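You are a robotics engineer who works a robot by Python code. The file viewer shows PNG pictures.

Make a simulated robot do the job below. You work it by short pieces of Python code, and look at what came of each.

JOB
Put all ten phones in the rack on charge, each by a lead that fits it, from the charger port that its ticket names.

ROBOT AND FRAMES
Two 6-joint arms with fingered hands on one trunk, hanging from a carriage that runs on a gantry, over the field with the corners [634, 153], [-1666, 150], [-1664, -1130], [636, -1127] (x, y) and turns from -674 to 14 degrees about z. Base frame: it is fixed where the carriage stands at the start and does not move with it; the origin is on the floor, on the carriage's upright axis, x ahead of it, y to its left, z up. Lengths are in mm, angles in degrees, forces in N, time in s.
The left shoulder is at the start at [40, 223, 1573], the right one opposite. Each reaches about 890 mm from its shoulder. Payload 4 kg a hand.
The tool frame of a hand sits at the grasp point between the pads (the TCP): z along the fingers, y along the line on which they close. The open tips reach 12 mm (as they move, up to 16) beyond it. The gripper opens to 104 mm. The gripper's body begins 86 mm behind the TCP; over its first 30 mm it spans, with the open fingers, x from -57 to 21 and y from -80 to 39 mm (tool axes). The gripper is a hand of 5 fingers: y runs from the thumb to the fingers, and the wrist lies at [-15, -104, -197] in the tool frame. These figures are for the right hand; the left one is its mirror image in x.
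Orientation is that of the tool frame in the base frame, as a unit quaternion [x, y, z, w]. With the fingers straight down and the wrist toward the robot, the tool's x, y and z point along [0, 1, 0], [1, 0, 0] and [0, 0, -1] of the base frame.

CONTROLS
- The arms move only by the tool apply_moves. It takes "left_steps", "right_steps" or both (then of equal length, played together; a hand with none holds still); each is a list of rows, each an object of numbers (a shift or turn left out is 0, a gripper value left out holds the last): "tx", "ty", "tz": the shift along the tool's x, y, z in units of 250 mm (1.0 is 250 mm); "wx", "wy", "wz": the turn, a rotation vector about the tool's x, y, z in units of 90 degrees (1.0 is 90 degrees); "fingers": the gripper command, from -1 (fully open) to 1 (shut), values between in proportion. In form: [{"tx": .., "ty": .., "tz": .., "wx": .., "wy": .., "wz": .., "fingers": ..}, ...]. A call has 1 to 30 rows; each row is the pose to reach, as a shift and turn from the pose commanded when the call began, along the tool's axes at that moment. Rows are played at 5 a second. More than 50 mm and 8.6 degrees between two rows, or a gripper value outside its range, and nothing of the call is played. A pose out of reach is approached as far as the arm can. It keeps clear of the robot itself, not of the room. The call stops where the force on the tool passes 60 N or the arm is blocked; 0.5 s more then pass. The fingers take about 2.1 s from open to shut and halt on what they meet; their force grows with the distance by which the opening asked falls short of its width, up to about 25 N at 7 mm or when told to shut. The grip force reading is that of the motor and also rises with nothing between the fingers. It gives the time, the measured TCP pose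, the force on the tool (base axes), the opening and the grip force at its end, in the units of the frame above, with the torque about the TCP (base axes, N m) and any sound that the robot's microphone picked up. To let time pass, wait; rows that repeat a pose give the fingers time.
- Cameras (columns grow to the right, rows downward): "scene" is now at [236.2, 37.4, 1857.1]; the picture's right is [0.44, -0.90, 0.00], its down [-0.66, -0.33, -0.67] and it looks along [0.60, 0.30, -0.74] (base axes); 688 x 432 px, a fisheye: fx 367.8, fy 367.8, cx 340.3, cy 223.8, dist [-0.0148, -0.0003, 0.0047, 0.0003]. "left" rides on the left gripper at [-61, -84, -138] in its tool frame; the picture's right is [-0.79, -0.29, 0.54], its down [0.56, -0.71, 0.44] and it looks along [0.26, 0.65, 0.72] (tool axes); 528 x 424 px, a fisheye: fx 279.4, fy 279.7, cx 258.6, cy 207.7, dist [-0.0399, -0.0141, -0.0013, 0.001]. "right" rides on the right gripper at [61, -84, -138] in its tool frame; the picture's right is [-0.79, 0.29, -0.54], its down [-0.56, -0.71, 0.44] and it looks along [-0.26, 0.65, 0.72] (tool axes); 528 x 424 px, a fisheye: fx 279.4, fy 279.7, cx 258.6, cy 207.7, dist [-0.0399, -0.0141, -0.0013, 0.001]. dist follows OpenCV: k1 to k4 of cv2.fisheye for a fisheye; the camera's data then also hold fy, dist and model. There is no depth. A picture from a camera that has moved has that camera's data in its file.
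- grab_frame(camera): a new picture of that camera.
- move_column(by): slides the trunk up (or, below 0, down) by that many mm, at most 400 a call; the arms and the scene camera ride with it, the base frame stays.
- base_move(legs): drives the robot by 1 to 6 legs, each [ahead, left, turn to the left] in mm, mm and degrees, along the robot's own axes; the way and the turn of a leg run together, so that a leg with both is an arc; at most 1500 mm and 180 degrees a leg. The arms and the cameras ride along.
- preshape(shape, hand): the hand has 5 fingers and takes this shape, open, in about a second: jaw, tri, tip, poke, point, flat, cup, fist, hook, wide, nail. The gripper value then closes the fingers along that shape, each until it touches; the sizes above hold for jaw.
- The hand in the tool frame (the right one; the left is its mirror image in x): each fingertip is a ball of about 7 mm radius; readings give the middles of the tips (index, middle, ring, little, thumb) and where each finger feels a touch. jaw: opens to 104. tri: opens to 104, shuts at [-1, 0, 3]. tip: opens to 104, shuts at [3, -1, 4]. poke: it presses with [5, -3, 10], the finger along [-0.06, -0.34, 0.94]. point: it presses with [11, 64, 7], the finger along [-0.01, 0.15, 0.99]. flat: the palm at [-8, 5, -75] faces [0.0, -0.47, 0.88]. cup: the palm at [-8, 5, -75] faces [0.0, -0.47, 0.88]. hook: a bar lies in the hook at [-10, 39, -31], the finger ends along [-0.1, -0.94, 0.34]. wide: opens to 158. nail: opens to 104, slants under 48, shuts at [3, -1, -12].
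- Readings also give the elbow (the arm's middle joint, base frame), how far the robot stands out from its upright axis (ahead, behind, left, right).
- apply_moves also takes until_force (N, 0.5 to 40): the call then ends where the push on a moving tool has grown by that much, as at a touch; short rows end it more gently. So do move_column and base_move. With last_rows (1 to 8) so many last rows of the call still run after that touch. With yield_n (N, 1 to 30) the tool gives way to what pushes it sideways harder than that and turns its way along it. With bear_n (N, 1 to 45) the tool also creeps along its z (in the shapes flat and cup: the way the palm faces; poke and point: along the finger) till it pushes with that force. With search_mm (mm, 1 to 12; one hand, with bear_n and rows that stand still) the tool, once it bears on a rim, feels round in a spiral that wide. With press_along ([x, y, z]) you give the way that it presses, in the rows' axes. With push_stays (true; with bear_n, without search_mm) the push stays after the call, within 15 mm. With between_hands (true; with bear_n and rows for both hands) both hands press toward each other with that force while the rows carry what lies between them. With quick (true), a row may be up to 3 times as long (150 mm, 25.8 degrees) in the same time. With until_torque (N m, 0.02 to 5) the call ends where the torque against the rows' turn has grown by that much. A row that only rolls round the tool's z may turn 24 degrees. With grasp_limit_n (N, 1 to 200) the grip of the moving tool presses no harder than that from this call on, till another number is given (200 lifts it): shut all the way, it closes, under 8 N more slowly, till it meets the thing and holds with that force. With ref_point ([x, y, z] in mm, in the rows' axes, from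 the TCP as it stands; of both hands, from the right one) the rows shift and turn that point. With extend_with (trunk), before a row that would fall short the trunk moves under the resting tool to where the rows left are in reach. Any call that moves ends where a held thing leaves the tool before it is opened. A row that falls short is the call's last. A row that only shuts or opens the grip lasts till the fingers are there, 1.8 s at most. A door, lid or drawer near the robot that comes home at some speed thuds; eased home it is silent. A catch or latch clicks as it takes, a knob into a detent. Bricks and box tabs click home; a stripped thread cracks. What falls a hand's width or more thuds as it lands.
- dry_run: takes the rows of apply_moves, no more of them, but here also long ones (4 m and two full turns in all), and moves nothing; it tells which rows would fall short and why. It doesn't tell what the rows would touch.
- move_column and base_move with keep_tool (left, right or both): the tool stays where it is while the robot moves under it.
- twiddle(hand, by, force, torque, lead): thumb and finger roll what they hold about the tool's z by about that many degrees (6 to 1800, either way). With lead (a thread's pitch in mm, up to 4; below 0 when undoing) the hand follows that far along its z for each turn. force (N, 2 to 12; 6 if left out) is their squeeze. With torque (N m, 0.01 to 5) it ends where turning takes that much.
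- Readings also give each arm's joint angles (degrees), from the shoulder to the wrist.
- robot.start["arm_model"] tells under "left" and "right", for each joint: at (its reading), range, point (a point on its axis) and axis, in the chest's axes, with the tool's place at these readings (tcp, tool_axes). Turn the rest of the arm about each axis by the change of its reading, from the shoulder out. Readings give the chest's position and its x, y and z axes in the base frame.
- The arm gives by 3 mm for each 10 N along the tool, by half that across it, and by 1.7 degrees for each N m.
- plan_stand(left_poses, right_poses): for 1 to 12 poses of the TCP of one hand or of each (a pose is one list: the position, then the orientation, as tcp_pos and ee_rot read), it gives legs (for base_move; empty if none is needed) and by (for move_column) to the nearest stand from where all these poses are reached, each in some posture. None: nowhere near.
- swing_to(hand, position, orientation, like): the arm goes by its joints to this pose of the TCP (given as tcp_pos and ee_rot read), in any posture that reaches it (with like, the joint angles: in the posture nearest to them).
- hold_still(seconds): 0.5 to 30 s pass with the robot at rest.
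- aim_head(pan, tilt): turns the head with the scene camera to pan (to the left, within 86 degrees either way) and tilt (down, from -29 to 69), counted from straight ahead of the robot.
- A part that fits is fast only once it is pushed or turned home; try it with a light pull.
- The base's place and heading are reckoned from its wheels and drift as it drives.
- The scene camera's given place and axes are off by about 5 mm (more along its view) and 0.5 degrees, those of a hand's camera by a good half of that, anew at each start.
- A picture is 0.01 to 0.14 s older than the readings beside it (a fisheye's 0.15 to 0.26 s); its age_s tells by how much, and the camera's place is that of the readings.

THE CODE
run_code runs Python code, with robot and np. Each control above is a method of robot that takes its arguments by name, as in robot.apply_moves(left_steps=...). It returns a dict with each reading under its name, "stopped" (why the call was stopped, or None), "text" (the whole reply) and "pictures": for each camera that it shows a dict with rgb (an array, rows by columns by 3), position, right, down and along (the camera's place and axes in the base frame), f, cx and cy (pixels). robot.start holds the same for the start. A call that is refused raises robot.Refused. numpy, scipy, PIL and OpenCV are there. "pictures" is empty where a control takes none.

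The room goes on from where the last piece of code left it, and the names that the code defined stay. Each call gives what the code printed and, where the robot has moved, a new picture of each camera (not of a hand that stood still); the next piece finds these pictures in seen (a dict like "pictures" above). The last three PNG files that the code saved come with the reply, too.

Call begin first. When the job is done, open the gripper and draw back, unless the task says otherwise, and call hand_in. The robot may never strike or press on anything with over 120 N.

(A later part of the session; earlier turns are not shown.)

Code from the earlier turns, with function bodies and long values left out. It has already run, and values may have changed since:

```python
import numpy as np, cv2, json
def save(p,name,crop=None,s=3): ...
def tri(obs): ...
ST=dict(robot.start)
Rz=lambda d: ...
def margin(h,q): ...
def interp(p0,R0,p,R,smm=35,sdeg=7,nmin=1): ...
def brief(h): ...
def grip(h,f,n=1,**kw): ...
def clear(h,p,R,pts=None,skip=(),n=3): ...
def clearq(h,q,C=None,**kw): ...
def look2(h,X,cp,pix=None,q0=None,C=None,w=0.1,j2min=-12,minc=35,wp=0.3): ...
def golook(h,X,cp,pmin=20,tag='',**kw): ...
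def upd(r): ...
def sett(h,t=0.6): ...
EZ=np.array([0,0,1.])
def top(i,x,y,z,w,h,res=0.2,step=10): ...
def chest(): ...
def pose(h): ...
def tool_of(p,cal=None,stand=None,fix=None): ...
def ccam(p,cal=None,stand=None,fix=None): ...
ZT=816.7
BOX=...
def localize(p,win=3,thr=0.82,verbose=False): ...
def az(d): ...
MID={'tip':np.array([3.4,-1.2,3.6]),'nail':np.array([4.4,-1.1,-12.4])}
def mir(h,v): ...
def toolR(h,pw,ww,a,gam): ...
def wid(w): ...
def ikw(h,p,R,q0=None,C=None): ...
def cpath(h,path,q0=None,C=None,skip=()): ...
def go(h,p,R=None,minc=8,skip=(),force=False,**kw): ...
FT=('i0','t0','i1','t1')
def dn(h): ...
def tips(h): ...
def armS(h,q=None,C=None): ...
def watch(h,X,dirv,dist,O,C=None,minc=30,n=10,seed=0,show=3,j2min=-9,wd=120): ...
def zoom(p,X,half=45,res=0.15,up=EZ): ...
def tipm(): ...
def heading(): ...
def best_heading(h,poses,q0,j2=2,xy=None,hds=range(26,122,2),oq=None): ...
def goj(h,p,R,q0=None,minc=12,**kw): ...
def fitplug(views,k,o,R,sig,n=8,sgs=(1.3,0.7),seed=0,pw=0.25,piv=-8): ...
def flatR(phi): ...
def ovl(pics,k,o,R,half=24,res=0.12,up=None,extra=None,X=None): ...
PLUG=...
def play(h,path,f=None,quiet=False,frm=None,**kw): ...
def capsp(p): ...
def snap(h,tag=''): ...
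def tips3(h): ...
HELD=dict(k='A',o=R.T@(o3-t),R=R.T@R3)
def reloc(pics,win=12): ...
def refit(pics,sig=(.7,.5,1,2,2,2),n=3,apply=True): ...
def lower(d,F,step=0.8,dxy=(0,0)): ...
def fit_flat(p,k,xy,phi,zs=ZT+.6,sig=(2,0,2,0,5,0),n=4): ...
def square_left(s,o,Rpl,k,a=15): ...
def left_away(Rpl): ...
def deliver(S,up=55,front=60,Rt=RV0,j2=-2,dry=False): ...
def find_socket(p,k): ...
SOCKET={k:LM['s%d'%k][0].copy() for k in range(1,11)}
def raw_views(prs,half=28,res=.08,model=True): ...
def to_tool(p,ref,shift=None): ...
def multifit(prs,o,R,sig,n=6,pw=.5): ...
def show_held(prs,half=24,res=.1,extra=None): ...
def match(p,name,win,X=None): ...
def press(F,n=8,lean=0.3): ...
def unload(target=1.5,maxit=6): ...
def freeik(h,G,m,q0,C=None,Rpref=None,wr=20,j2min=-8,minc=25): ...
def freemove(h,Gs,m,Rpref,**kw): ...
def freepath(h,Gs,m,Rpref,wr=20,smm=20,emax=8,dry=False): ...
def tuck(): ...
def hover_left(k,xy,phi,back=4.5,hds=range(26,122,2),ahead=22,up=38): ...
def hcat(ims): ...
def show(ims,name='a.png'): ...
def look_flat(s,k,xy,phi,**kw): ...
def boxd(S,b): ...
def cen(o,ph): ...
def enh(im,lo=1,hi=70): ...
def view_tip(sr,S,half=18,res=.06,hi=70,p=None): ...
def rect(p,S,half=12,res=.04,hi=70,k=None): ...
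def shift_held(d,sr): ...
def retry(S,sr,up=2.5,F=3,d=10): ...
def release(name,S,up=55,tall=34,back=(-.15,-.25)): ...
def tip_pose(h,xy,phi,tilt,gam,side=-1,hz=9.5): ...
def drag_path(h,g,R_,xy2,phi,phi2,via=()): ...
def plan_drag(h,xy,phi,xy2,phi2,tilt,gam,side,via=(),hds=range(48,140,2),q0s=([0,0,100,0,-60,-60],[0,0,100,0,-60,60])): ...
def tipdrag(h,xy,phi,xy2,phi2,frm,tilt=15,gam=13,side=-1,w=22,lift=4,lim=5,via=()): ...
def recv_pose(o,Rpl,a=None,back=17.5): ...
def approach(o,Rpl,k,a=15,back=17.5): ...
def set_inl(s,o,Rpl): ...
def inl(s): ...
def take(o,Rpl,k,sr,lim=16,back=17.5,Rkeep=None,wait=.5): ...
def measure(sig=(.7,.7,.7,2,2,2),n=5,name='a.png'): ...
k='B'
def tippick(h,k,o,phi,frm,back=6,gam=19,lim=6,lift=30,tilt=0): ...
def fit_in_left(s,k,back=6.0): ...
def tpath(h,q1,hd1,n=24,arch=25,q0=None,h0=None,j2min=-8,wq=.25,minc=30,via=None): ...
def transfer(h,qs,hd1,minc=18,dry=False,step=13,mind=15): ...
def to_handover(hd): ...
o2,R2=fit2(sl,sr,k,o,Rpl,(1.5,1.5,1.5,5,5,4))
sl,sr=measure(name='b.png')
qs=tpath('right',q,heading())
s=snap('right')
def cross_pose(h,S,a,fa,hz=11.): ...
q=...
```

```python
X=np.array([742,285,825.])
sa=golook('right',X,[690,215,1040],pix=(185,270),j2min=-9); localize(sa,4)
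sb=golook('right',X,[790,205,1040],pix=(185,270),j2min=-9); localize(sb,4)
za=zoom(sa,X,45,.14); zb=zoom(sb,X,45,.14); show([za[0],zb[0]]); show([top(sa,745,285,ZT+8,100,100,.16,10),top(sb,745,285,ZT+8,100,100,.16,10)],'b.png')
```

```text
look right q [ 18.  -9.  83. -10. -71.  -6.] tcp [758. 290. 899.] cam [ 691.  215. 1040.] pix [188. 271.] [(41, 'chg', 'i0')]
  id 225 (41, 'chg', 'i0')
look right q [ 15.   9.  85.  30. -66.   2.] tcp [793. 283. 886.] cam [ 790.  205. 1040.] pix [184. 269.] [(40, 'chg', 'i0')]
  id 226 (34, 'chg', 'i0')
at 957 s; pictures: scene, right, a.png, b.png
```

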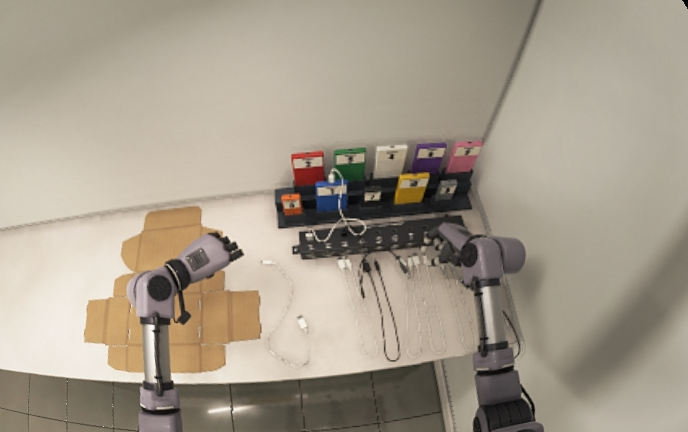

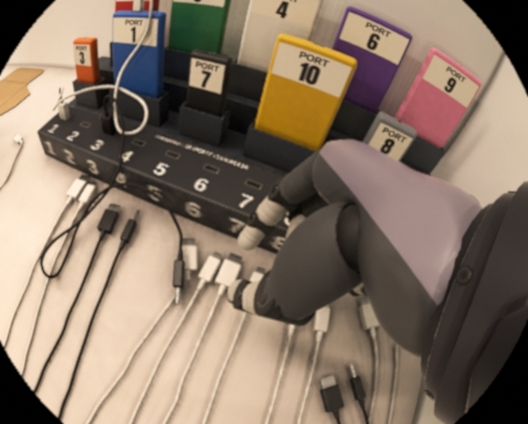

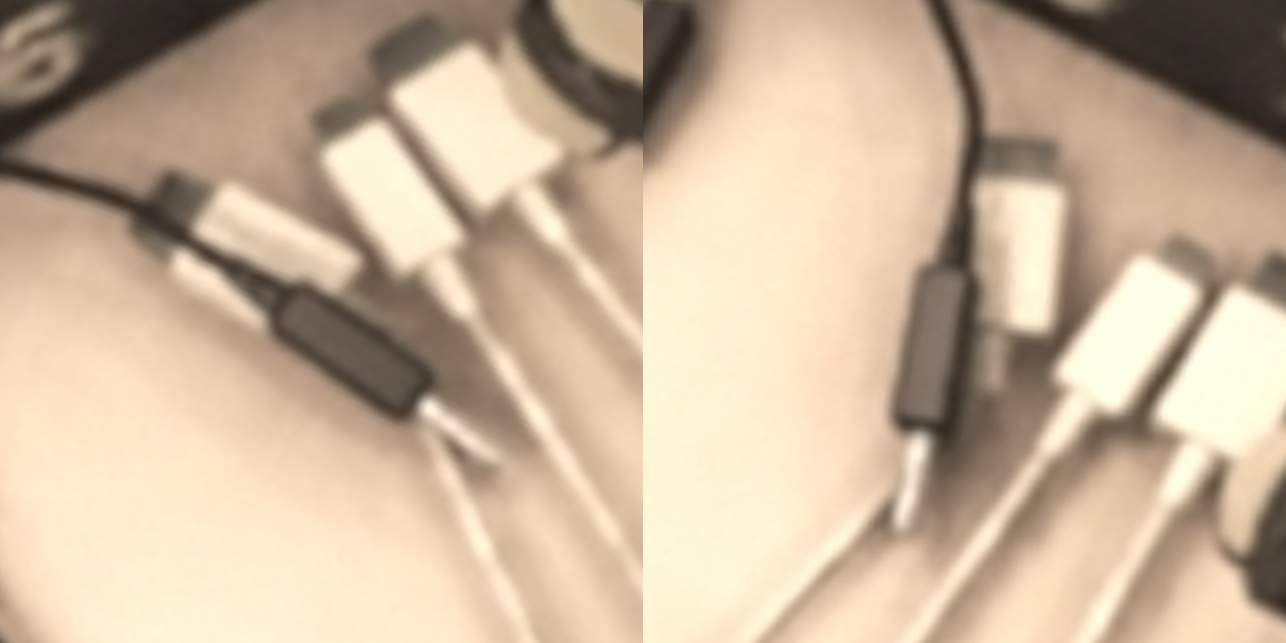

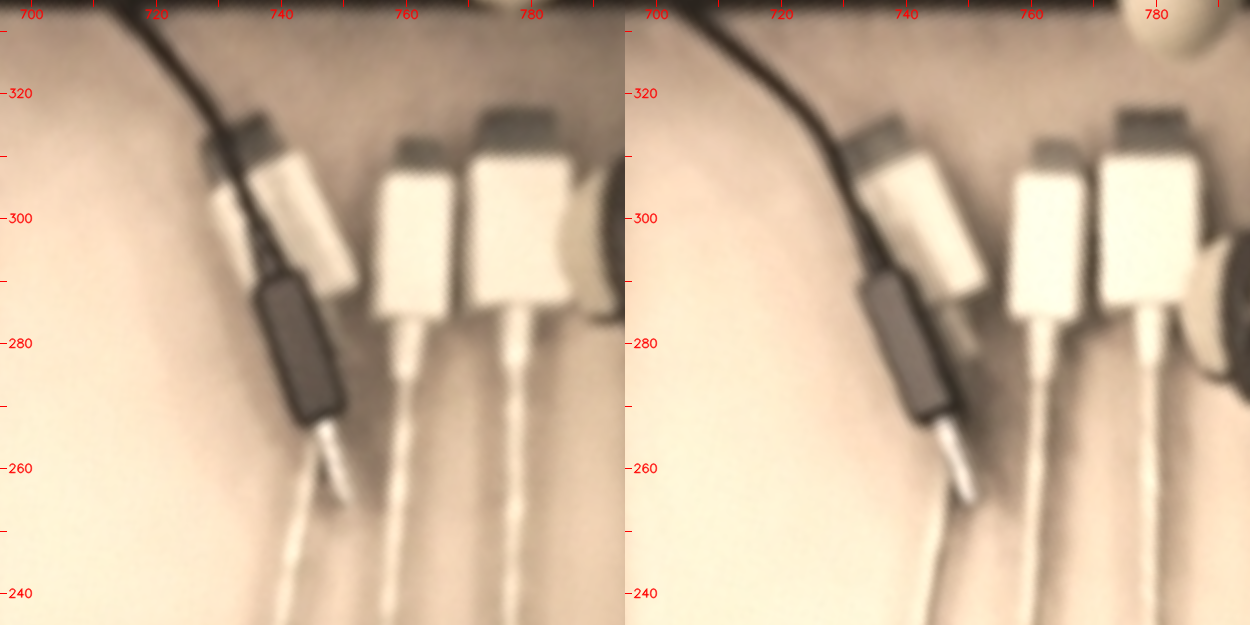

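```python
Xr,e1=tri([za[2](288,302),zb[2](301,268)]); Xf,e2=tri([za[2](415,398),zb[2](279,425)]); Xp,e3=tri([za[2](497,463),zb[2](259,528)]); print(Xr-[0,0,ZT],Xf-[0,0,ZT],Xp-[0,0,ZT],e1,e2,e3)
G=(Xr+Xf)/2-[0,0,3.9]; d=Xf-Xr; phi=np.degrees(np.arctan2(d[1],d[0]))%360; print(G-[0,0,ZT],phi)
P,R=tip_pose('right',G[:2],phi,15,19,1,hz=G[2]-ZT+3); print(clear('right',P,R,skip=FT))
for hd in(88,96,104,112,120):
    C=(chest()[0],Rz(hd)); q,e=ikw('right',P,R,[0,0,100,0,-60,-90],C)
    path=drag_path('right',P+R@MID['tip']+[0,0,20],R,(560,215),phi,195,[(700,240,20)]); ck=cpath('right',path,q,C,skip=FT); print(hd,np.round(q),round(e),ck)
```

```text
[737.77 286.69  17.74] [745.73 267.85  10.75] [750.43 254.97   7.23] [array([ 0., -0.]), array([-0.,  0.])] [array([ 0.1, -0.1]), array([-0.1,  0.2])] [array([ 0.2, -0.2]), array([-0.2,  0.3])]
[741.75 277.27  10.34] 292.89311558527226
[(24, 'chg', 'l'), (45, 'table', 'm'), (66, 'side', 'wrist')]
88 [  29.    6.   60.   49.  -84. -106.] 0 {'E': np.float64(170.9), 'j2': -23, 'mg': 0, 'cl': (42, 'chg', 'l'), 'q': array([ -2., -23.,  76., -70., -41.,  22.])}
96 [  20.   15.   71.   57.  -82. -100.] 0 {'E': np.float64(107.9), 'j2': -23, 'mg': 0, 'cl': (42, 'chg', 'l'), 'q': array([ -2., -23.,  80., -66., -45.,  26.])}
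104 [ 10.  26.  80.  67. -76. -94.] 0 {'E': np.float64(48.6), 'j2': -23, 'mg': 0, 'cl': (42, 'chg', 'l'), 'q': array([ -4., -23.,  85., -61., -49.,  30.])}
112 [ -2.  38.  86.  78. -65. -90.] 0 {'E': np.float64(0.0), 'j2': -22, 'mg': 1, 'cl': (10, 'side', 'el'), 'q': array([ -6., -22.,  91., -57., -54.,  34.])}
120 [-17.  50.  91.  93. -49. -90.] 0 {'E': np.float64(0.1), 'j2': -16, 'mg': 7, 'cl': (-37, 'side', 'el'), 'q': array([-10., -16.,  96., -52., -59.,  39.])}
at 957 s; pictures: none, as the robot has not moved
```

```python
def pinch_at(h,P,R,frm,lim=6,over=3,lift=35,maxhigh=6):
    play(h,interp(*frm,P+[0,0,16],R,smm=12)+[(P+[0,0,7],R)]*2,frm=frm)
    p,R_=pose(h); play(h,interp(p,R_,p+[0,0,-7-over],R_,smm=1.3),until_force=1.6,quiet=True); dz=pose(h)[0]-P; print(' down',dz,ST['stopped'] is not None,ST[h+'_touch'])
    s1=snap(h)
    if dz[2]>maxhigh: raise Exception('stopped high')
    grip(h,1,5,grasp_limit_n=lim); print(' shut',ST[h+'_grip_width'],ST[h+'_grip_force'],tips(h))
    p,R_=pose(h); play(h,[(p+[0,0,z],R_) for z in np.arange(4,lift+1,7)]); sett(h,.5); print(' lift',ST[h+'_grip_width'],ST[h+'_grip_force'],tips(h))
    return s1,snap(h)
grip('right',wid(15),2,grasp_limit_n=6)
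G=Xr*.8+Xf*.2-[0,0,3.9]; P,R=tip_pose('right',G[:2],phi,17,17,1,hz=G[2]-ZT+3)
goj('right',P+[0,-20,55],R,[25,6,70,49,-84,-106]); sett('right',.5); s=snap('right'); localize(s,4); print(s['fix'],brief('right'))
zz=zoom(s,G,35,.14); im=zz[0]
for Y in(Xr,Xf,Xp): cv2.drawMarker(im,tuple(int(v) for v in np.round(zz[1](Y))),(255,0,0),cv2.MARKER_CROSS,12)
s1,s2=pinch_at('right',P,R,tool_of(s),over=1); show([im,zoom(s1,G,35,.14)[0],zoom(s2,G+[0,0,30],35,.14)[0]])
```

```text
[-0.94  0.21  0.4   0.05 -0.02 -0.09] right: p=[737.64 265.64 889.23] F=[-1.2, 0.2, -0.6] w=14.1 gf=0.1 q=[ 23.8   6.9  78.4  50.3 -92.2 -99.1] stop=None
 down [0.89 0.14 0.78] True [None, None, None, None, [3.6, -17.7, 12.4]]
 shut 3.4 6.4 ([[6.3, 7.4, 3.7], [-0.9, -10.1, 3.8]], [[4.8, 4.1, 3.9], [0.9, -4.4, 3.4]])
 lift 3.3 6.1 ([[6.3, 7.4, 3.7], [0.0, -9.3, 3.5]], [[4.1, 3.9, 4.2], [2.1, -6.1, 4.1]])
at 971 s; pictures: scene, right, a.png
```

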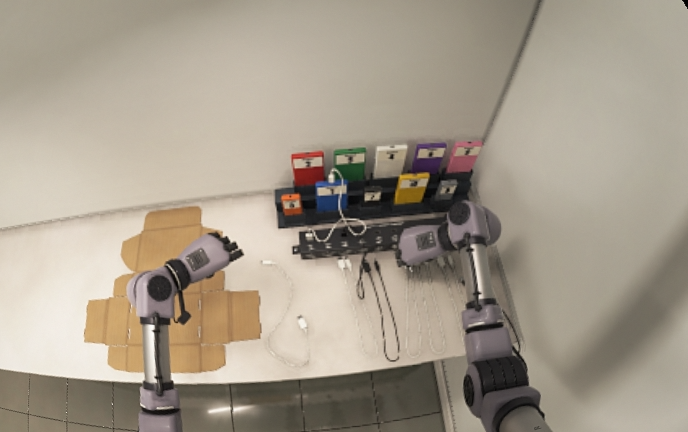

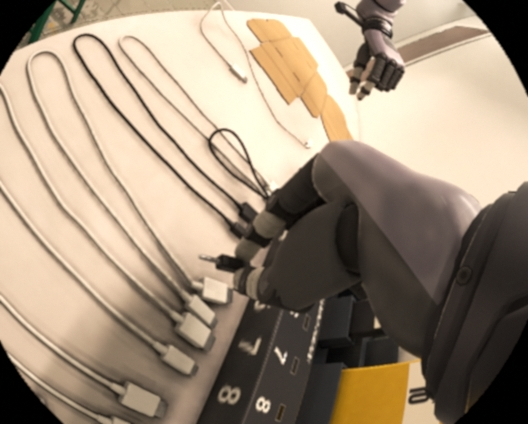

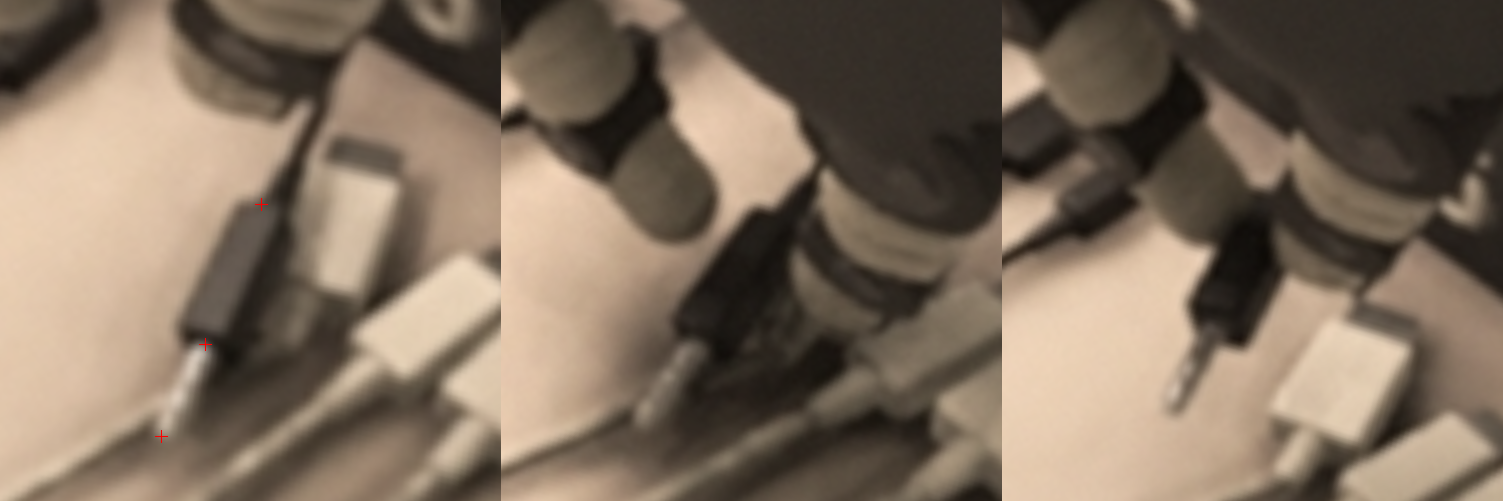

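```python
def put_down(h,P,R,w=18,up=45):
    p,R0=pose(h); play(h,interp(p,R0,P+[0,0,8],R,smm=12,sdeg=5)); p,R0=pose(h); play(h,interp(p,R0,p+[0,0,-12],R0,smm=1.5),until_force=1.5,quiet=True); print(' put',pose(h)[0]-P,tips(h)[1])
    grip(h,wid(w),3); p,R0=pose(h); play(h,[(p+[0,0,z],R0) for z in(6,16,32,up)]); sett(h,.5)
P,R=tip_pose('right',np.array([548,225.]),200,0,17,1)
b=best_heading('right',[(P,R),(P+[0,0,70],R)],[0,0,100,0,-60,0],j2=2,hds=range(90,140,2)); print(b)
p,R0=pose('right'); go('right',p+[-15,-15,45],R0)
q1,e=ikw('right',P+[0,0,75],R,b[2],(chest()[0],Rz(b[1]))); transfer('right',tpath('right',q1,b[1],arch=35),b[1]); sett('right',.6); s=snap('right'); reloc([s]); print(tips('right'))
save(s,'b.png',s=2)
```

```text
(np.float64(0.4998121630590273), 130, array([-17.,   2., 118., -21., -71.,  40.]))
 plan [[753, 250, 928], [654, 283, 928], [708, 243, 943], [611, 268, 943], [663, 235, 940], [569, 251, 940], [619, 226, 919], [527, 235, 919], [551, 226, 905]] (73, 'chg', 't0') 301 j2 2
stand [-2.71 -0.41  0.  ] n [6] rms 0.51
([[6.3, 7.4, 3.7], [-0.6, -10.4, 2.2]], [[3.6, 3.5, 4.2], [0.8, -4.4, 2.8]])
at 985 s; pictures: scene, right, left, b.png
```

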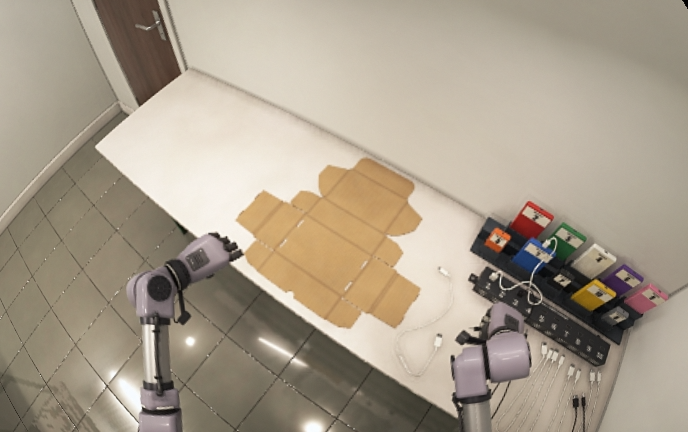

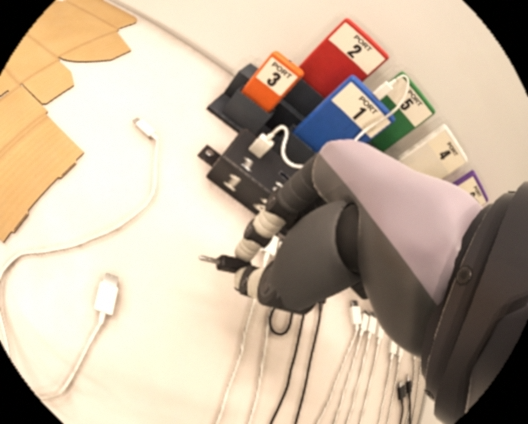

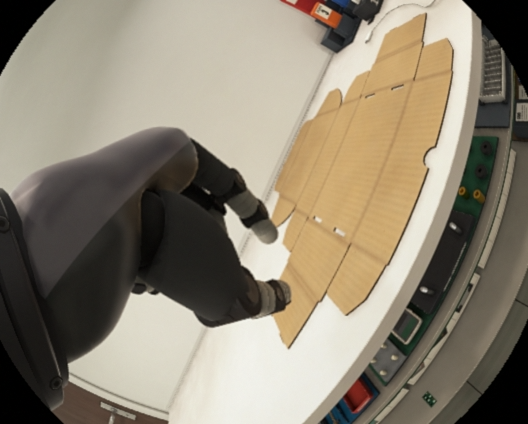

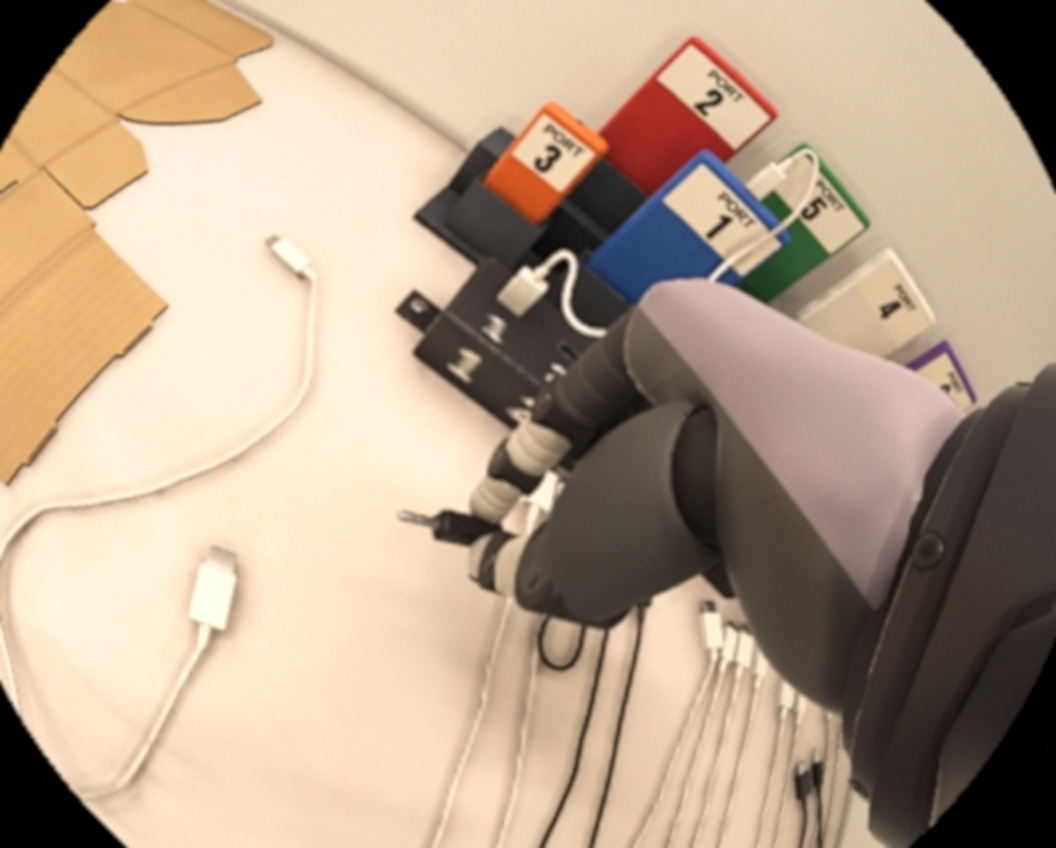

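```python
put_down('right',P,R); upd(robot.preshape(shape='tri',hand='right')); grip('right',wid(19),2,grasp_limit_n=6); sett('right',.5); s=snap('right'); localize(s,4); print(tips3('right'))
o,ph,R2=look_flat(s,'B',(542,223),200,sig=(4,0,4,0,10,0))
```

```text
put [-0.78 -0.92 -0.38] [[4.2, 3.7, 3.9], [2.3, -5.6, 3.2]]
([[7.0, 16.6, 3.9], [-9.9, 16.7, 4.0], [-0.1, -17.2, 2.2]], None)
 flat B [533.64 214.55 821.2 ] 210.9 [ 3.   -0.31 10.9 ] [27.8 27.3 26.  25.8]
at 996 s; pictures: scene, right, a.png
```

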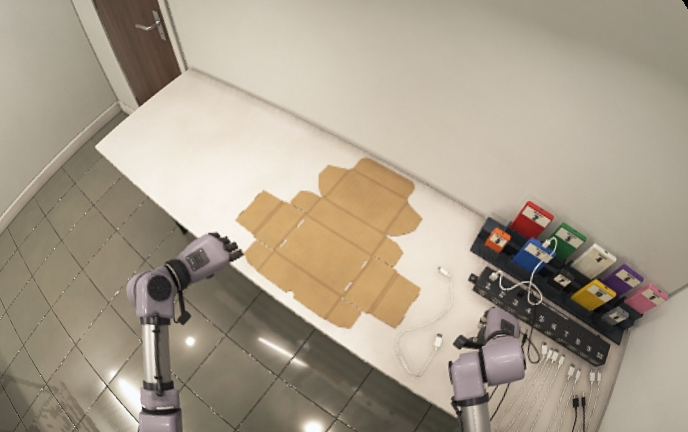

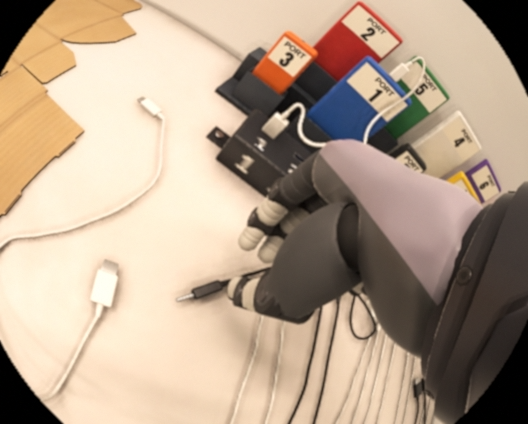

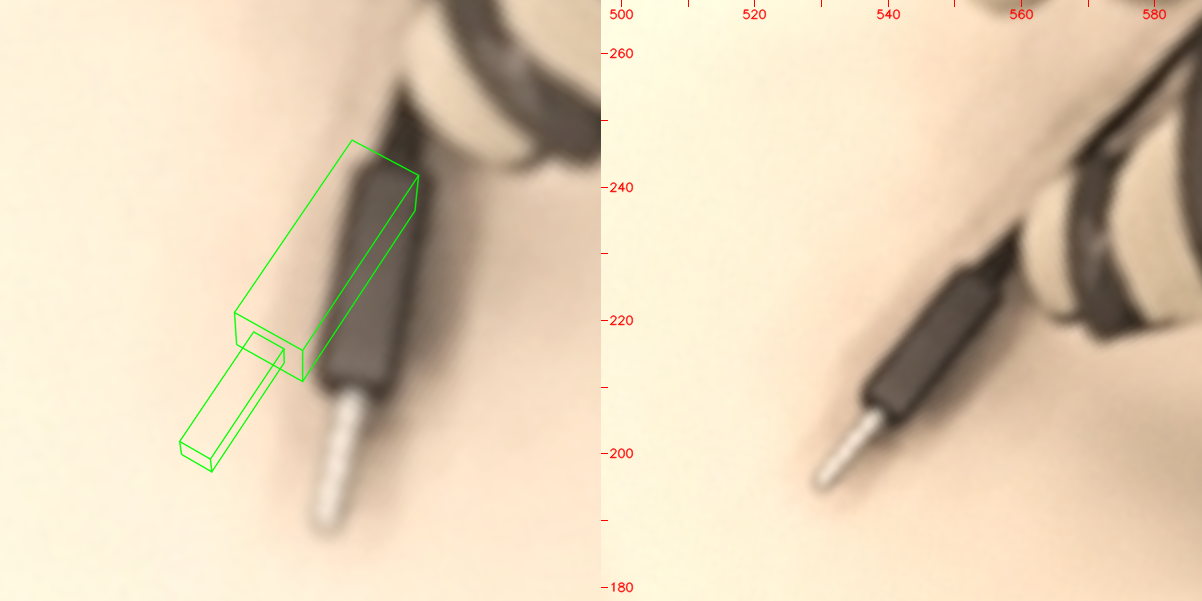

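```python
o,ph,R2=fit_flat(s,'B',(546.5,216.5),231)
MX=np.array([-1.6,-1.0,3.7])
def tri_pose(o,phi,back=11.3,hz=9.5):
    R=toolR('right',az(phi),az(phi-90),90,0); return np.r_[(o-az(phi)*back)[:2],ZT+hz]-R@MX,R
P,R=tri_pose(o,ph); print(ikw('right',P,R),clear('right',P,R,skip=FT))
go('right',P-az(ph)*12+[0,0,40],R); sett('right',.5); s=snap('right'); localize(s,4); o,ph,R2=fit_flat(s,'B',cen(o,ph),ph); im0=ovl([s],'B',o,R2,25,.12)
P,R=tri_pose(o,ph); frm=tool_of(s); h='right'
play(h,interp(*frm,P+[0,0,16],R,smm=12)+[(P+[0,0,7],R)]*2,frm=frm); lower(12,1.8,step=1.3); print(pose(h)[0]-P,ST['right_touch'])
r=upd(robot.apply_moves(right_steps=[dict(fingers=1.0)]*7,grasp_limit_n=7,bear_n=4,press_along=dn(h))); print(' shut',ST[h+'_grip_width'],ST[h+'_grip_force'],tips3(h)); s1=snap(h)
p,R_=pose(h); play(h,[(p+[0,0,z],R_) for z in(3,6,9)]); sett(h,.5); print(tips3(h)); s2=snap(h)
show([im0,zoom(s1,o,25,.12)[0],zoom(s2,o+[0,0,7],25,.12)[0]])
```

```text
flat B [539.47 207.27 821.2 ] 230.6 [ 0.43  0.35 -0.45] [66.1 66.1 59.5 46.6]
(array([-22.36,  17.79, 111.5 ,  19.63, -51.34,  -5.33]), np.float64(0.001485905808003951)) [(37, 'table', 'm'), (57, 'chg', 'l'), (93, 'A1', 'l')]
 flat B [538.14 206.56 821.2 ] 232.5 [-0.94  1.4   1.9 ] [70.5 66.4 57.8 57.8]
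 lower [ 2.11 -0.85 -7.99] F [0.8, 0.7, 1.6] ['stopped in row 9 (right hand): the force on the tool changed by as much as was asked; the '] {}
[1.74 0.25 0.01] None
 shut 4.3 6.9 ([[6.1, 9.3, 4.2], [-9.7, 7.5, 4.1], [-0.5, -11.7, 3.4]], [[6.5, 4.0, 4.7], [-10.6, 2.7, 4.0], [1.0, -8.0, 6.2]])
([[6.1, 9.3, 4.2], [-9.7, 7.5, 4.1], [-0.5, -11.7, 3.4]], [[6.6, 4.0, 4.1], [-10.0, 2.5, 4.0], [0.4, -5.1, 3.3]])
at 1005 s; pictures: scene, right, a.png
```

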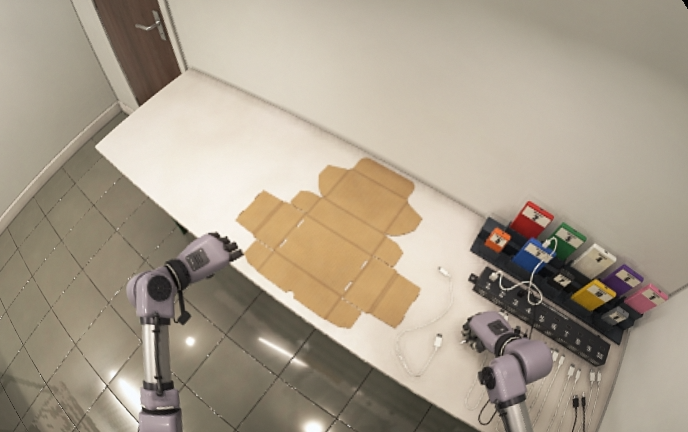

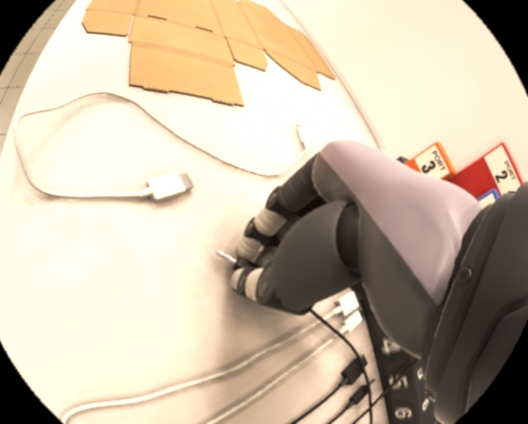

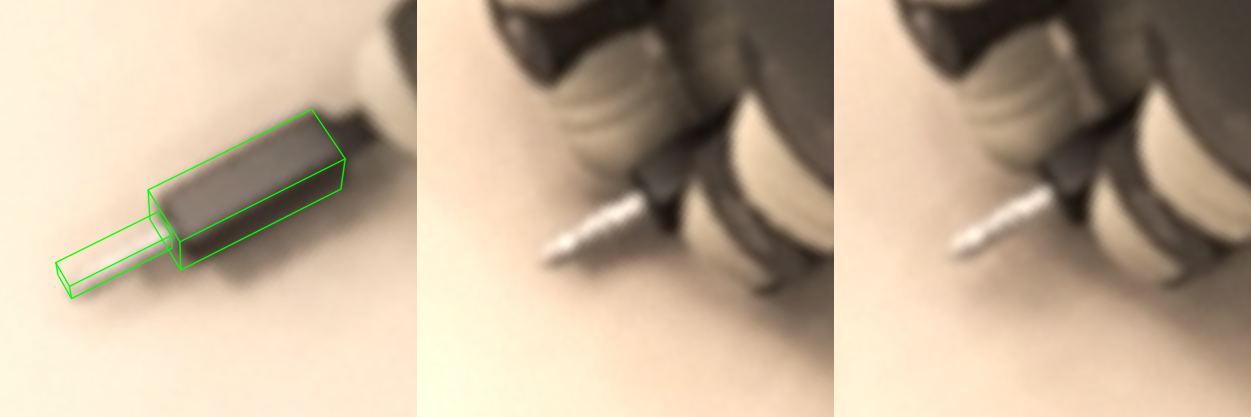

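```python
ims=[]; X=tool_of(s2)[0]+tool_of(s2)[1]@np.array([12,-1,6.])
for lim,t in[(11,2),(16,3),(16,8)]:
    grip('right',1,2,grasp_limit_n=lim); sett('right',t); print(lim,ST['right_grip_width'],ST['right_grip_force'],tips3('right')); s3=snap('right'); ims.append(zoom(s3,X,20,.1)[0])
show([zoom(s2,X,20,.1)[0]]+ims)
```

```text
11 4.0 11.2 ([[6.1, 9.3, 4.2], [-9.7, 7.5, 4.1], [-0.3, -9.7, 2.8]], [[6.2, 4.0, 3.9], [-9.6, 2.7, 4.4], [0.1, -5.6, 3.8]])
16 3.7 16.6 ([[6.1, 9.3, 4.2], [-9.7, 7.5, 4.1], [-0.3, -9.7, 2.8]], [[7.0, 4.3, 4.9], [-9.7, 3.4, 3.6], [0.3, -4.9, 3.4]])
16 3.7 16.3 ([[6.3, 7.8, 4.2], [-9.7, 7.5, 4.1], [-0.3, -9.7, 2.8]], [[6.4, 3.7, 4.5], [-10.1, 3.0, 4.6], [-0.4, -4.8, 2.7]])
at 1020 s; pictures: scene, a.png
```

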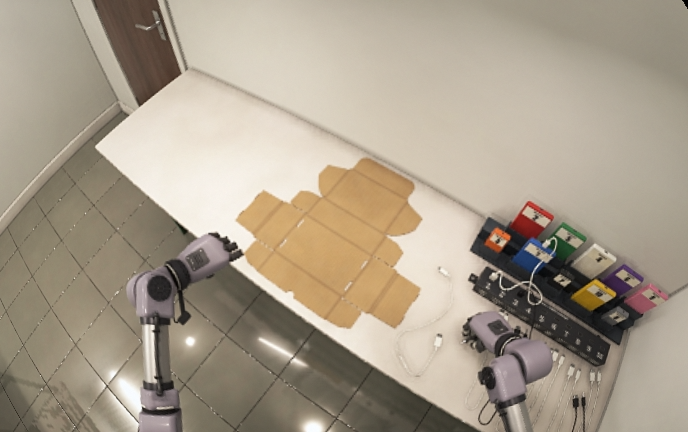

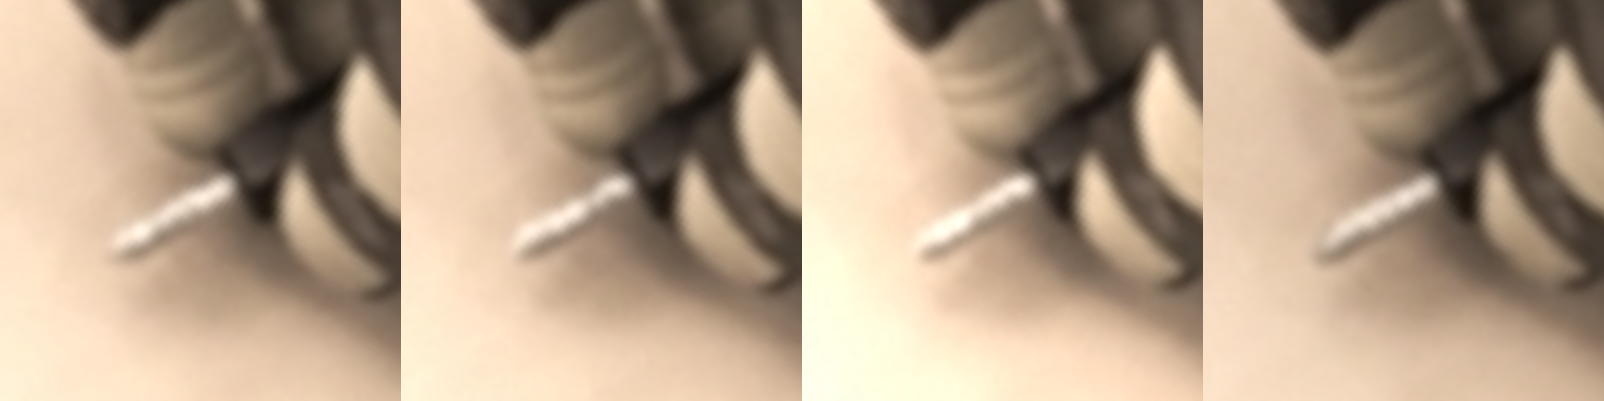

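```python
def tripick(k,o,ph,frm,back=19.5,lim=7,hz=9.5,bear=4):
    h='right'; P,R=tri_pose(o,ph,back,hz)
    play(h,interp(*frm,P+[0,0,16],R,smm=12)+[(P+[0,0,7],R)]*2,frm=frm); lower(12,1.8,step=1.3); dz=pose(h)[0]-P; print(' down',dz,ST['right_touch'])
    if dz[2]>3.5: raise Exception('stopped high')
    r=upd(robot.apply_moves(right_steps=[dict(fingers=1.0)]*7,grasp_limit_n=lim,bear_n=bear,press_along=dn(h))); print(' shut',ST[h+'_grip_width'],ST[h+'_grip_force'],tips3(h)); s1=snap(h)
    p,R_=pose(h); play(h,[(p+[0,0,z],R_) for z in(3,6,9)]); sett(h,.5); print(' lift',tips3(h)); return s1,snap(h)
lower(12,1.5,step=1.5); grip('right',wid(19),3,grasp_limit_n=7); p,R=pose('right'); play('right',[(p+[0,0,z],R) for z in(6,16)]+[(p-az(ph)*14+[0,0,32],R)]); sett('right',.6); s=snap('right'); localize(s,4)
o,ph,R2=fit_flat(s,'B',cen(o,ph),ph,sig=(3,0,3,0,8,0)); im0=ovl([s],'B',o,R2,20,.1)
s1,s2=tripick('B',o,ph,tool_of(s)); ims=[]; X=tool_of(s2)[0]+tool_of(s2)[1]@np.array([16,-1,6.])
for lim,t in[(15,2),(15,8)]:
    grip('right',1,2,grasp_limit_n=lim); sett('right',t); print(lim,ST['right_grip_width'],ST['right_grip_force'],tips3('right')); s3=snap('right'); ims.append(zoom(s3,X,20,.1)[0])
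show([im0,zoom(s2,X,20,.1)[0]]+ims)
```

```text
lower [ 0.11 -0.55 -7.8 ] F [-1.0, -0.4, 1.0] ['stopped in row 7 (right hand): the force on the tool changed by as much as was asked; the '] {}
 flat B [551.35 210.41 821.2 ] 230.3 [  8.54 -11.1   -2.19] [5.4 4.6 4.6 4.6]
 lower [-2.19 -0.95 -8.2 ] F [-0.1, 0.5, 1.3] ['stopped in row 9 (right hand): the force on the tool changed by as much as was asked; the '] {}
 down [-1.54  0.44 -0.18] [[10.9, 17.2, 12.5], None, None, None, None]
 shut 0.0 7.1 ([[5.5, 4.7, 4.5], [-9.8, 6.4, 2.0], [-0.7, -4.6, 1.7]], None)
 lift ([[5.5, 4.7, 4.5], [-9.8, 6.4, 2.0], [-0.7, -4.6, 1.7]], None)
15 0.0 14.3 ([[5.5, 4.7, 4.5], [-9.7, 4.5, 0.4], [-1.2, -3.6, 0.3]], None)
15 0.0 14.8 ([[5.5, 4.7, 4.5], [-9.7, 4.5, 0.4], [-1.2, -3.6, 0.3]], None)
at 1044 s; pictures: scene, right, a.png
```

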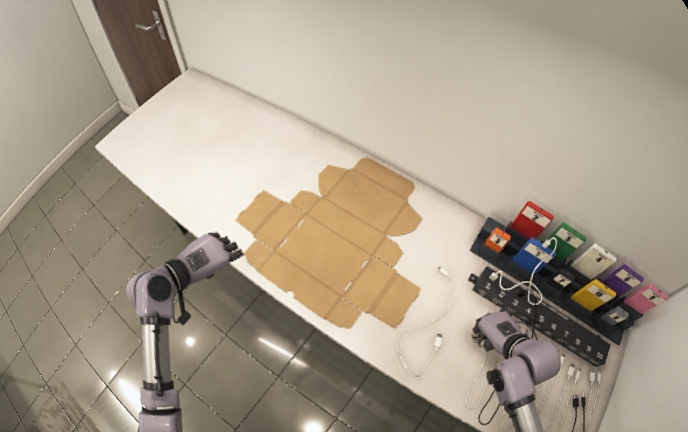

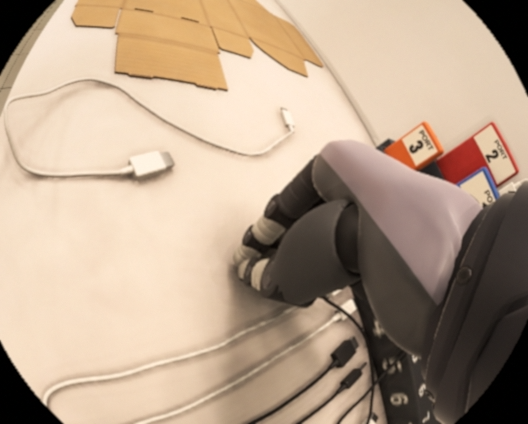

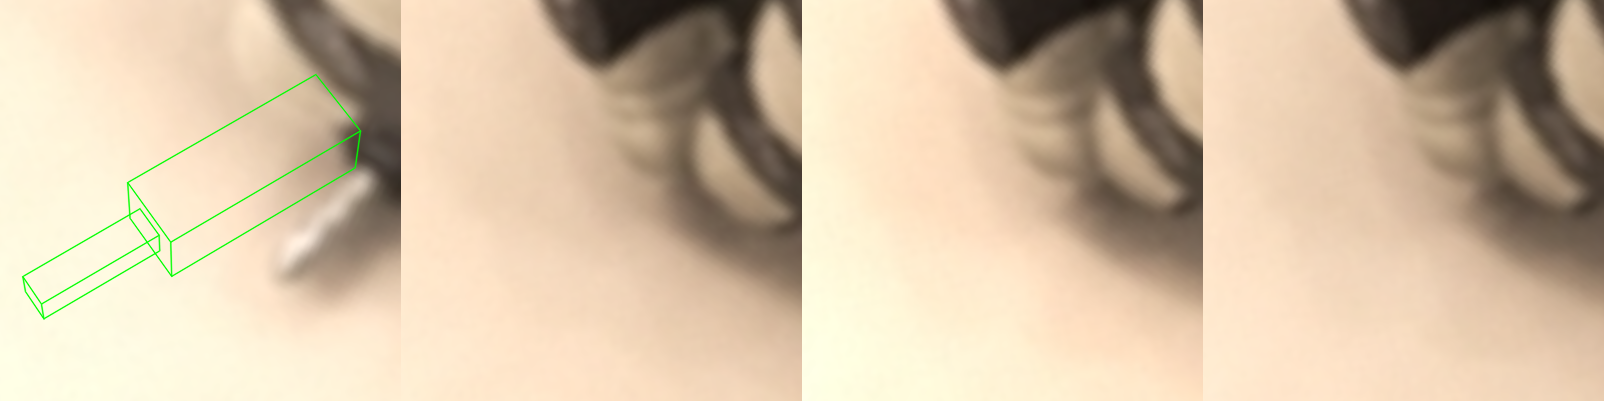

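```python
grip('right',wid(19),3,grasp_limit_n=7); p,R=pose('right'); play('right',[(p+[0,0,z],R) for z in(10,25)]); go('right',p+[40,25,60],R); sett('right',.6); s=snap('right'); localize(s,4)
show([top(s,580,230,ZT+4,160,160,.2,10)])
```

```text
at 1048 s; pictures: scene, right, a.png
```

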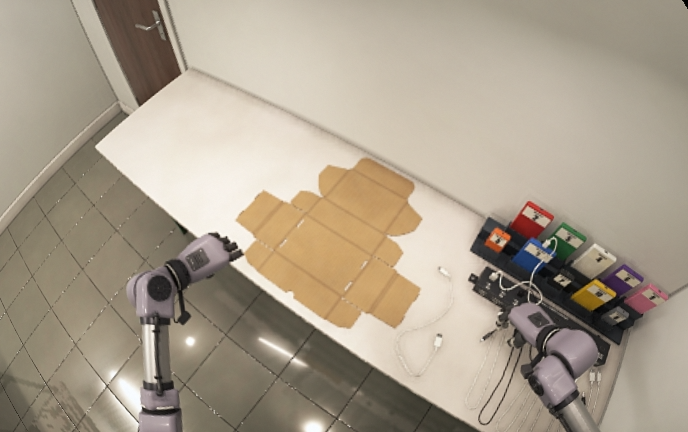

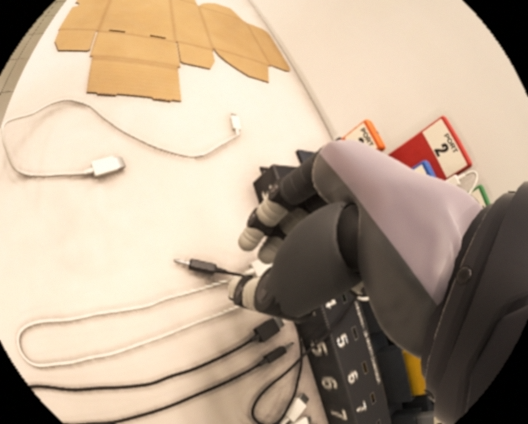

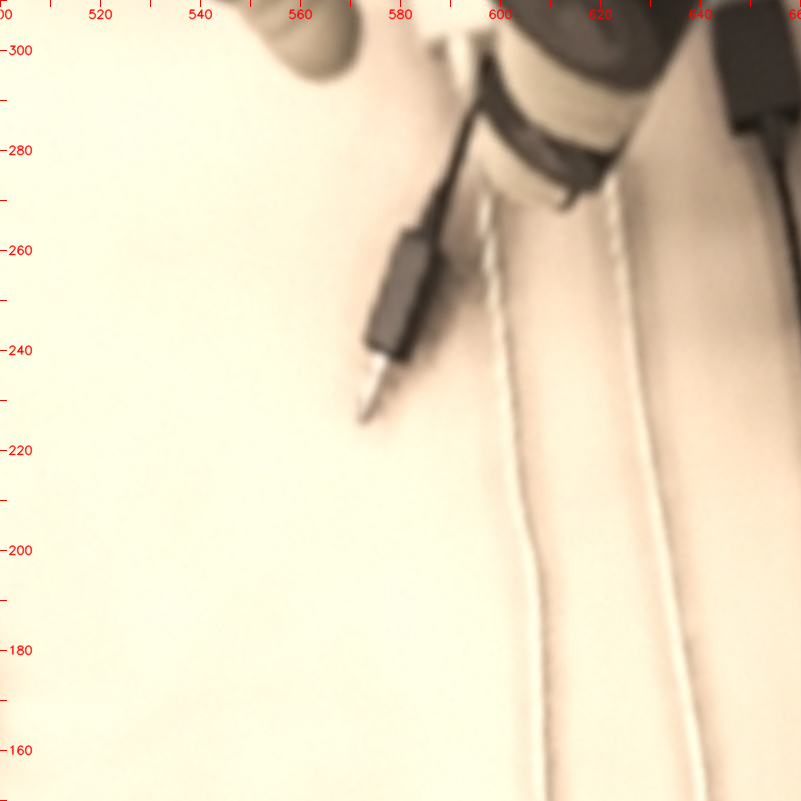

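```python
_ff=fit_flat
def fit_flat(p,k,xy,phi,zs=ZT+.6,sig=(2,0,2,0,5,0),n=4,minsc=38):
    o=np.r_[xy,zs+PLUG[k]['body'][1]/2]+az(phi)*PLUG[k]['body'][2]/2
    o2,R2,v,sc=fitplug([(ccam(p),capsp(p))],k,o,flatR(phi),sig,n=n,piv=-11); ph=np.degrees(np.arctan2(R2[1,2],R2[0,2]))%360
    print(' flat',k,o2,round(ph,1),v[[0,2,4]],np.array(sc))
    if sc[0]<minsc: show([ovl([p],k,o2,R2,30,.1),top(p,xy[0],xy[1],ZT+5,90,90,.15,10)]); raise Exception('poor fit')
    return o2,ph,R2
o,ph,R2=fit_flat(s,'B',(581,251),251); grip('right',wid(16),2)
P,R=tri_pose(o,ph,12); print(ikw('right',P,R),clear('right',P,R,skip=FT))
go('right',P-az(ph)*18+[0,0,36],R); sett('right',.5); s=snap('right'); localize(s,4); o,ph,R2=fit_flat(s,'B',cen(o,ph),ph); im0=ovl([s],'B',o,R2,25,.12)
s1,s2=tripick('B',o+az(ph-90)*2.2,ph,tool_of(s),back=12); grip('right',1,2,grasp_limit_n=14); sett('right',.5); s3=snap('right'); print(tips3('right'))
show([im0,zoom(s1,o,25,.12)[0],zoom(s3,o+[0,0,7],25,.12)[0]])
```

```text
flat B [576.72 240.2  821.2 ] 248.6 [-0.06  0.36 -2.44] [63.9 63.7 63.6 56. ]
(array([-20.8 ,  34.  , 106.51,  47.2 , -48.73, -26.01]), np.float64(0.048170375010905604)) [(21, 'chg', 'l'), (37, 'table', 'm'), (52, 'A3', 'l')]
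 flat B [575.56 238.58 821.2 ] 249.2 [-0.61  1.94  0.63] [78.1 78.1 75.3 59.7]
 lower [ 0.41 -0.06 -8.5 ] F [-0.3, 0.6, 1.1] ['stopped in row 9 (right hand): the force on the tool changed by as much as was asked; the '] {}
 down [ 1.53  1.46 -0.47] [None, None, None, None, [3.3, -19.5, 13.1]]
 shut 3.2 7.5 ([[6.8, 10.7, 4.7], [-10.4, 9.3, 4.3], [-0.2, -10.1, 3.9]], [[7.8, 5.1, 4.3], [-10.1, 4.0, 2.2], [1.0, -7.4, 7.4]])
 lift ([[6.8, 10.7, 4.7], [-10.4, 9.3, 4.3], [-0.2, -10.1, 3.9]], [[7.0, 5.6, 4.3], [-10.5, 3.3, 3.5], [-0.9, -4.0, 3.1]])
([[6.8, 10.7, 4.7], [-10.4, 9.3, 4.3], [0.3, -8.9, 3.0]], [[8.0, 6.1, 4.2], [-9.7, 3.5, 3.1], [-0.2, -3.9, 3.5]])
at 1059 s; pictures: scene, right, a.png
```

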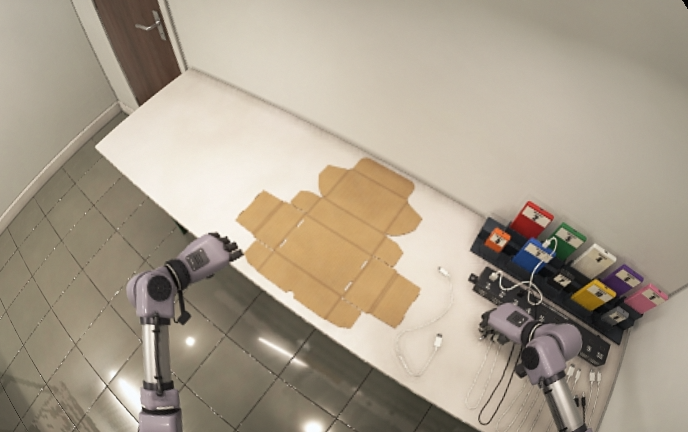

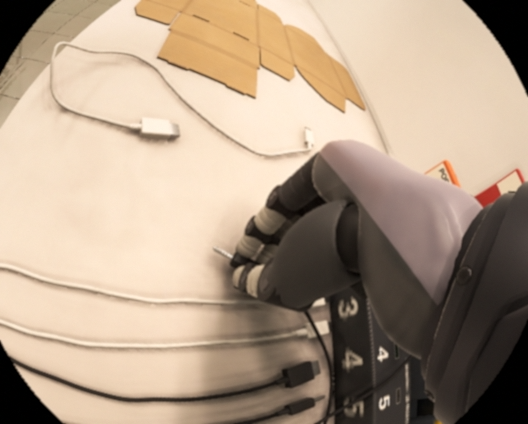

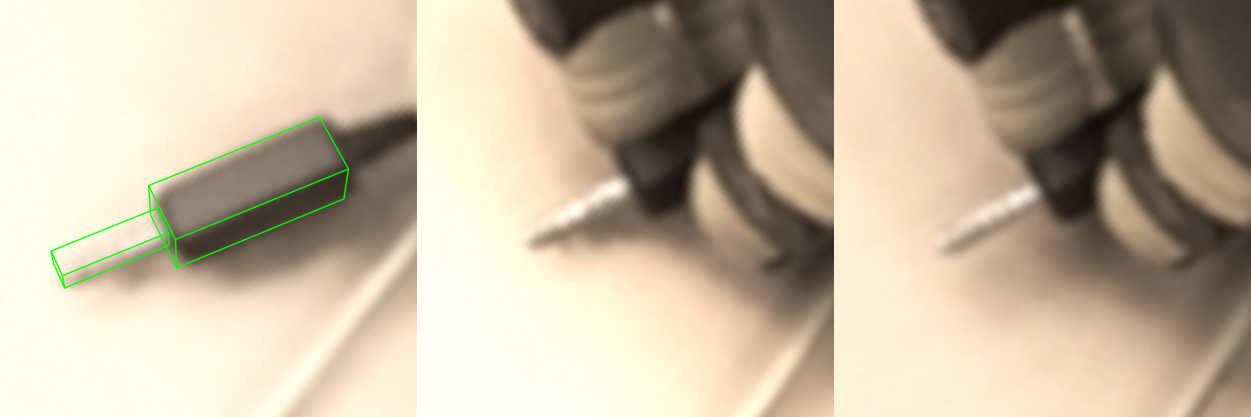

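```python
def init_cross(k,back=12,z=7.5):
    T=np.array(ST['right_fingertips']); dx=T[0]-T[1]; yaw=np.arctan2(dx[1],dx[0]); pt=np.array([np.cos(yaw),np.sin(yaw),0]); u=np.array([-pt[1],pt[0],0]); y=-u
    c=((T[0]+T[1])/2+T[4])/2; c[0]=MX[0]; c[2]=z; HELD.update(k=k,R=np.array([np.cross(y,pt),y,pt]).T,o=c+pt*back)
init_cross('B'); localize(s3,4); refit([s3],sig=(1.5,.5,1.5,3,4,3),n=5); print(HELD['o'],HELD['R'][:,2],tipm())
p,R=pose('right'); go('right',p+[-10,0,60],R); go('right',p+[-70,0,100],R); print(brief('right'))
upd(robot.preshape(shape='fist',hand='left')); X=pose('right')[0]+pose('right')[1]@tipm(); print(X)
qw=watch('left',X,[-1,.1,.1],170,armS('right'),n=10)
show([show_held([(s3,s3)],22,.08)])
```

```text
refit [-0.97 -0.35  1.41 -1.16  3.01  0.94] [np.float64(36.5), np.float64(36.5), np.float64(30.9), np.float64(30.9)]
[11.74  1.67  7.31] [1.   0.06 0.05] [25.19  2.49  8.02]
right: p=[506.71 249.01 935.15] F=[-0.3, 0.0, -0.5] w=3.4 gf=13.7 q=[-11.6  29.6 121.6  38.8 -70.  -14.4] stop=None
[495.2  226.49 927.06]
5987 [  39.   -9.   25.  120.  -95. -164.] cam-X [-281. -128.  -12.] pix [492. 115.] tcp [ 256.  214. 1036.] [(48, 'table', 'wrist')] 186
5989 [  39.   -9.   25.  120.  -95. -164.] cam-X [-283. -127.  -11.] pix [492. 115.] tcp [ 256.  215. 1038.] [(50, 'table', 'wrist')] 186
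6882 [  39.   -9.   25.  113.  -81. -164.] cam-X [-295. -126.  -31.] pix [425.  58.] tcp [236. 244. 984.] [(46, 'table', 'wrist')] 186
at 1062 s; pictures: scene, right, left, a.png
```

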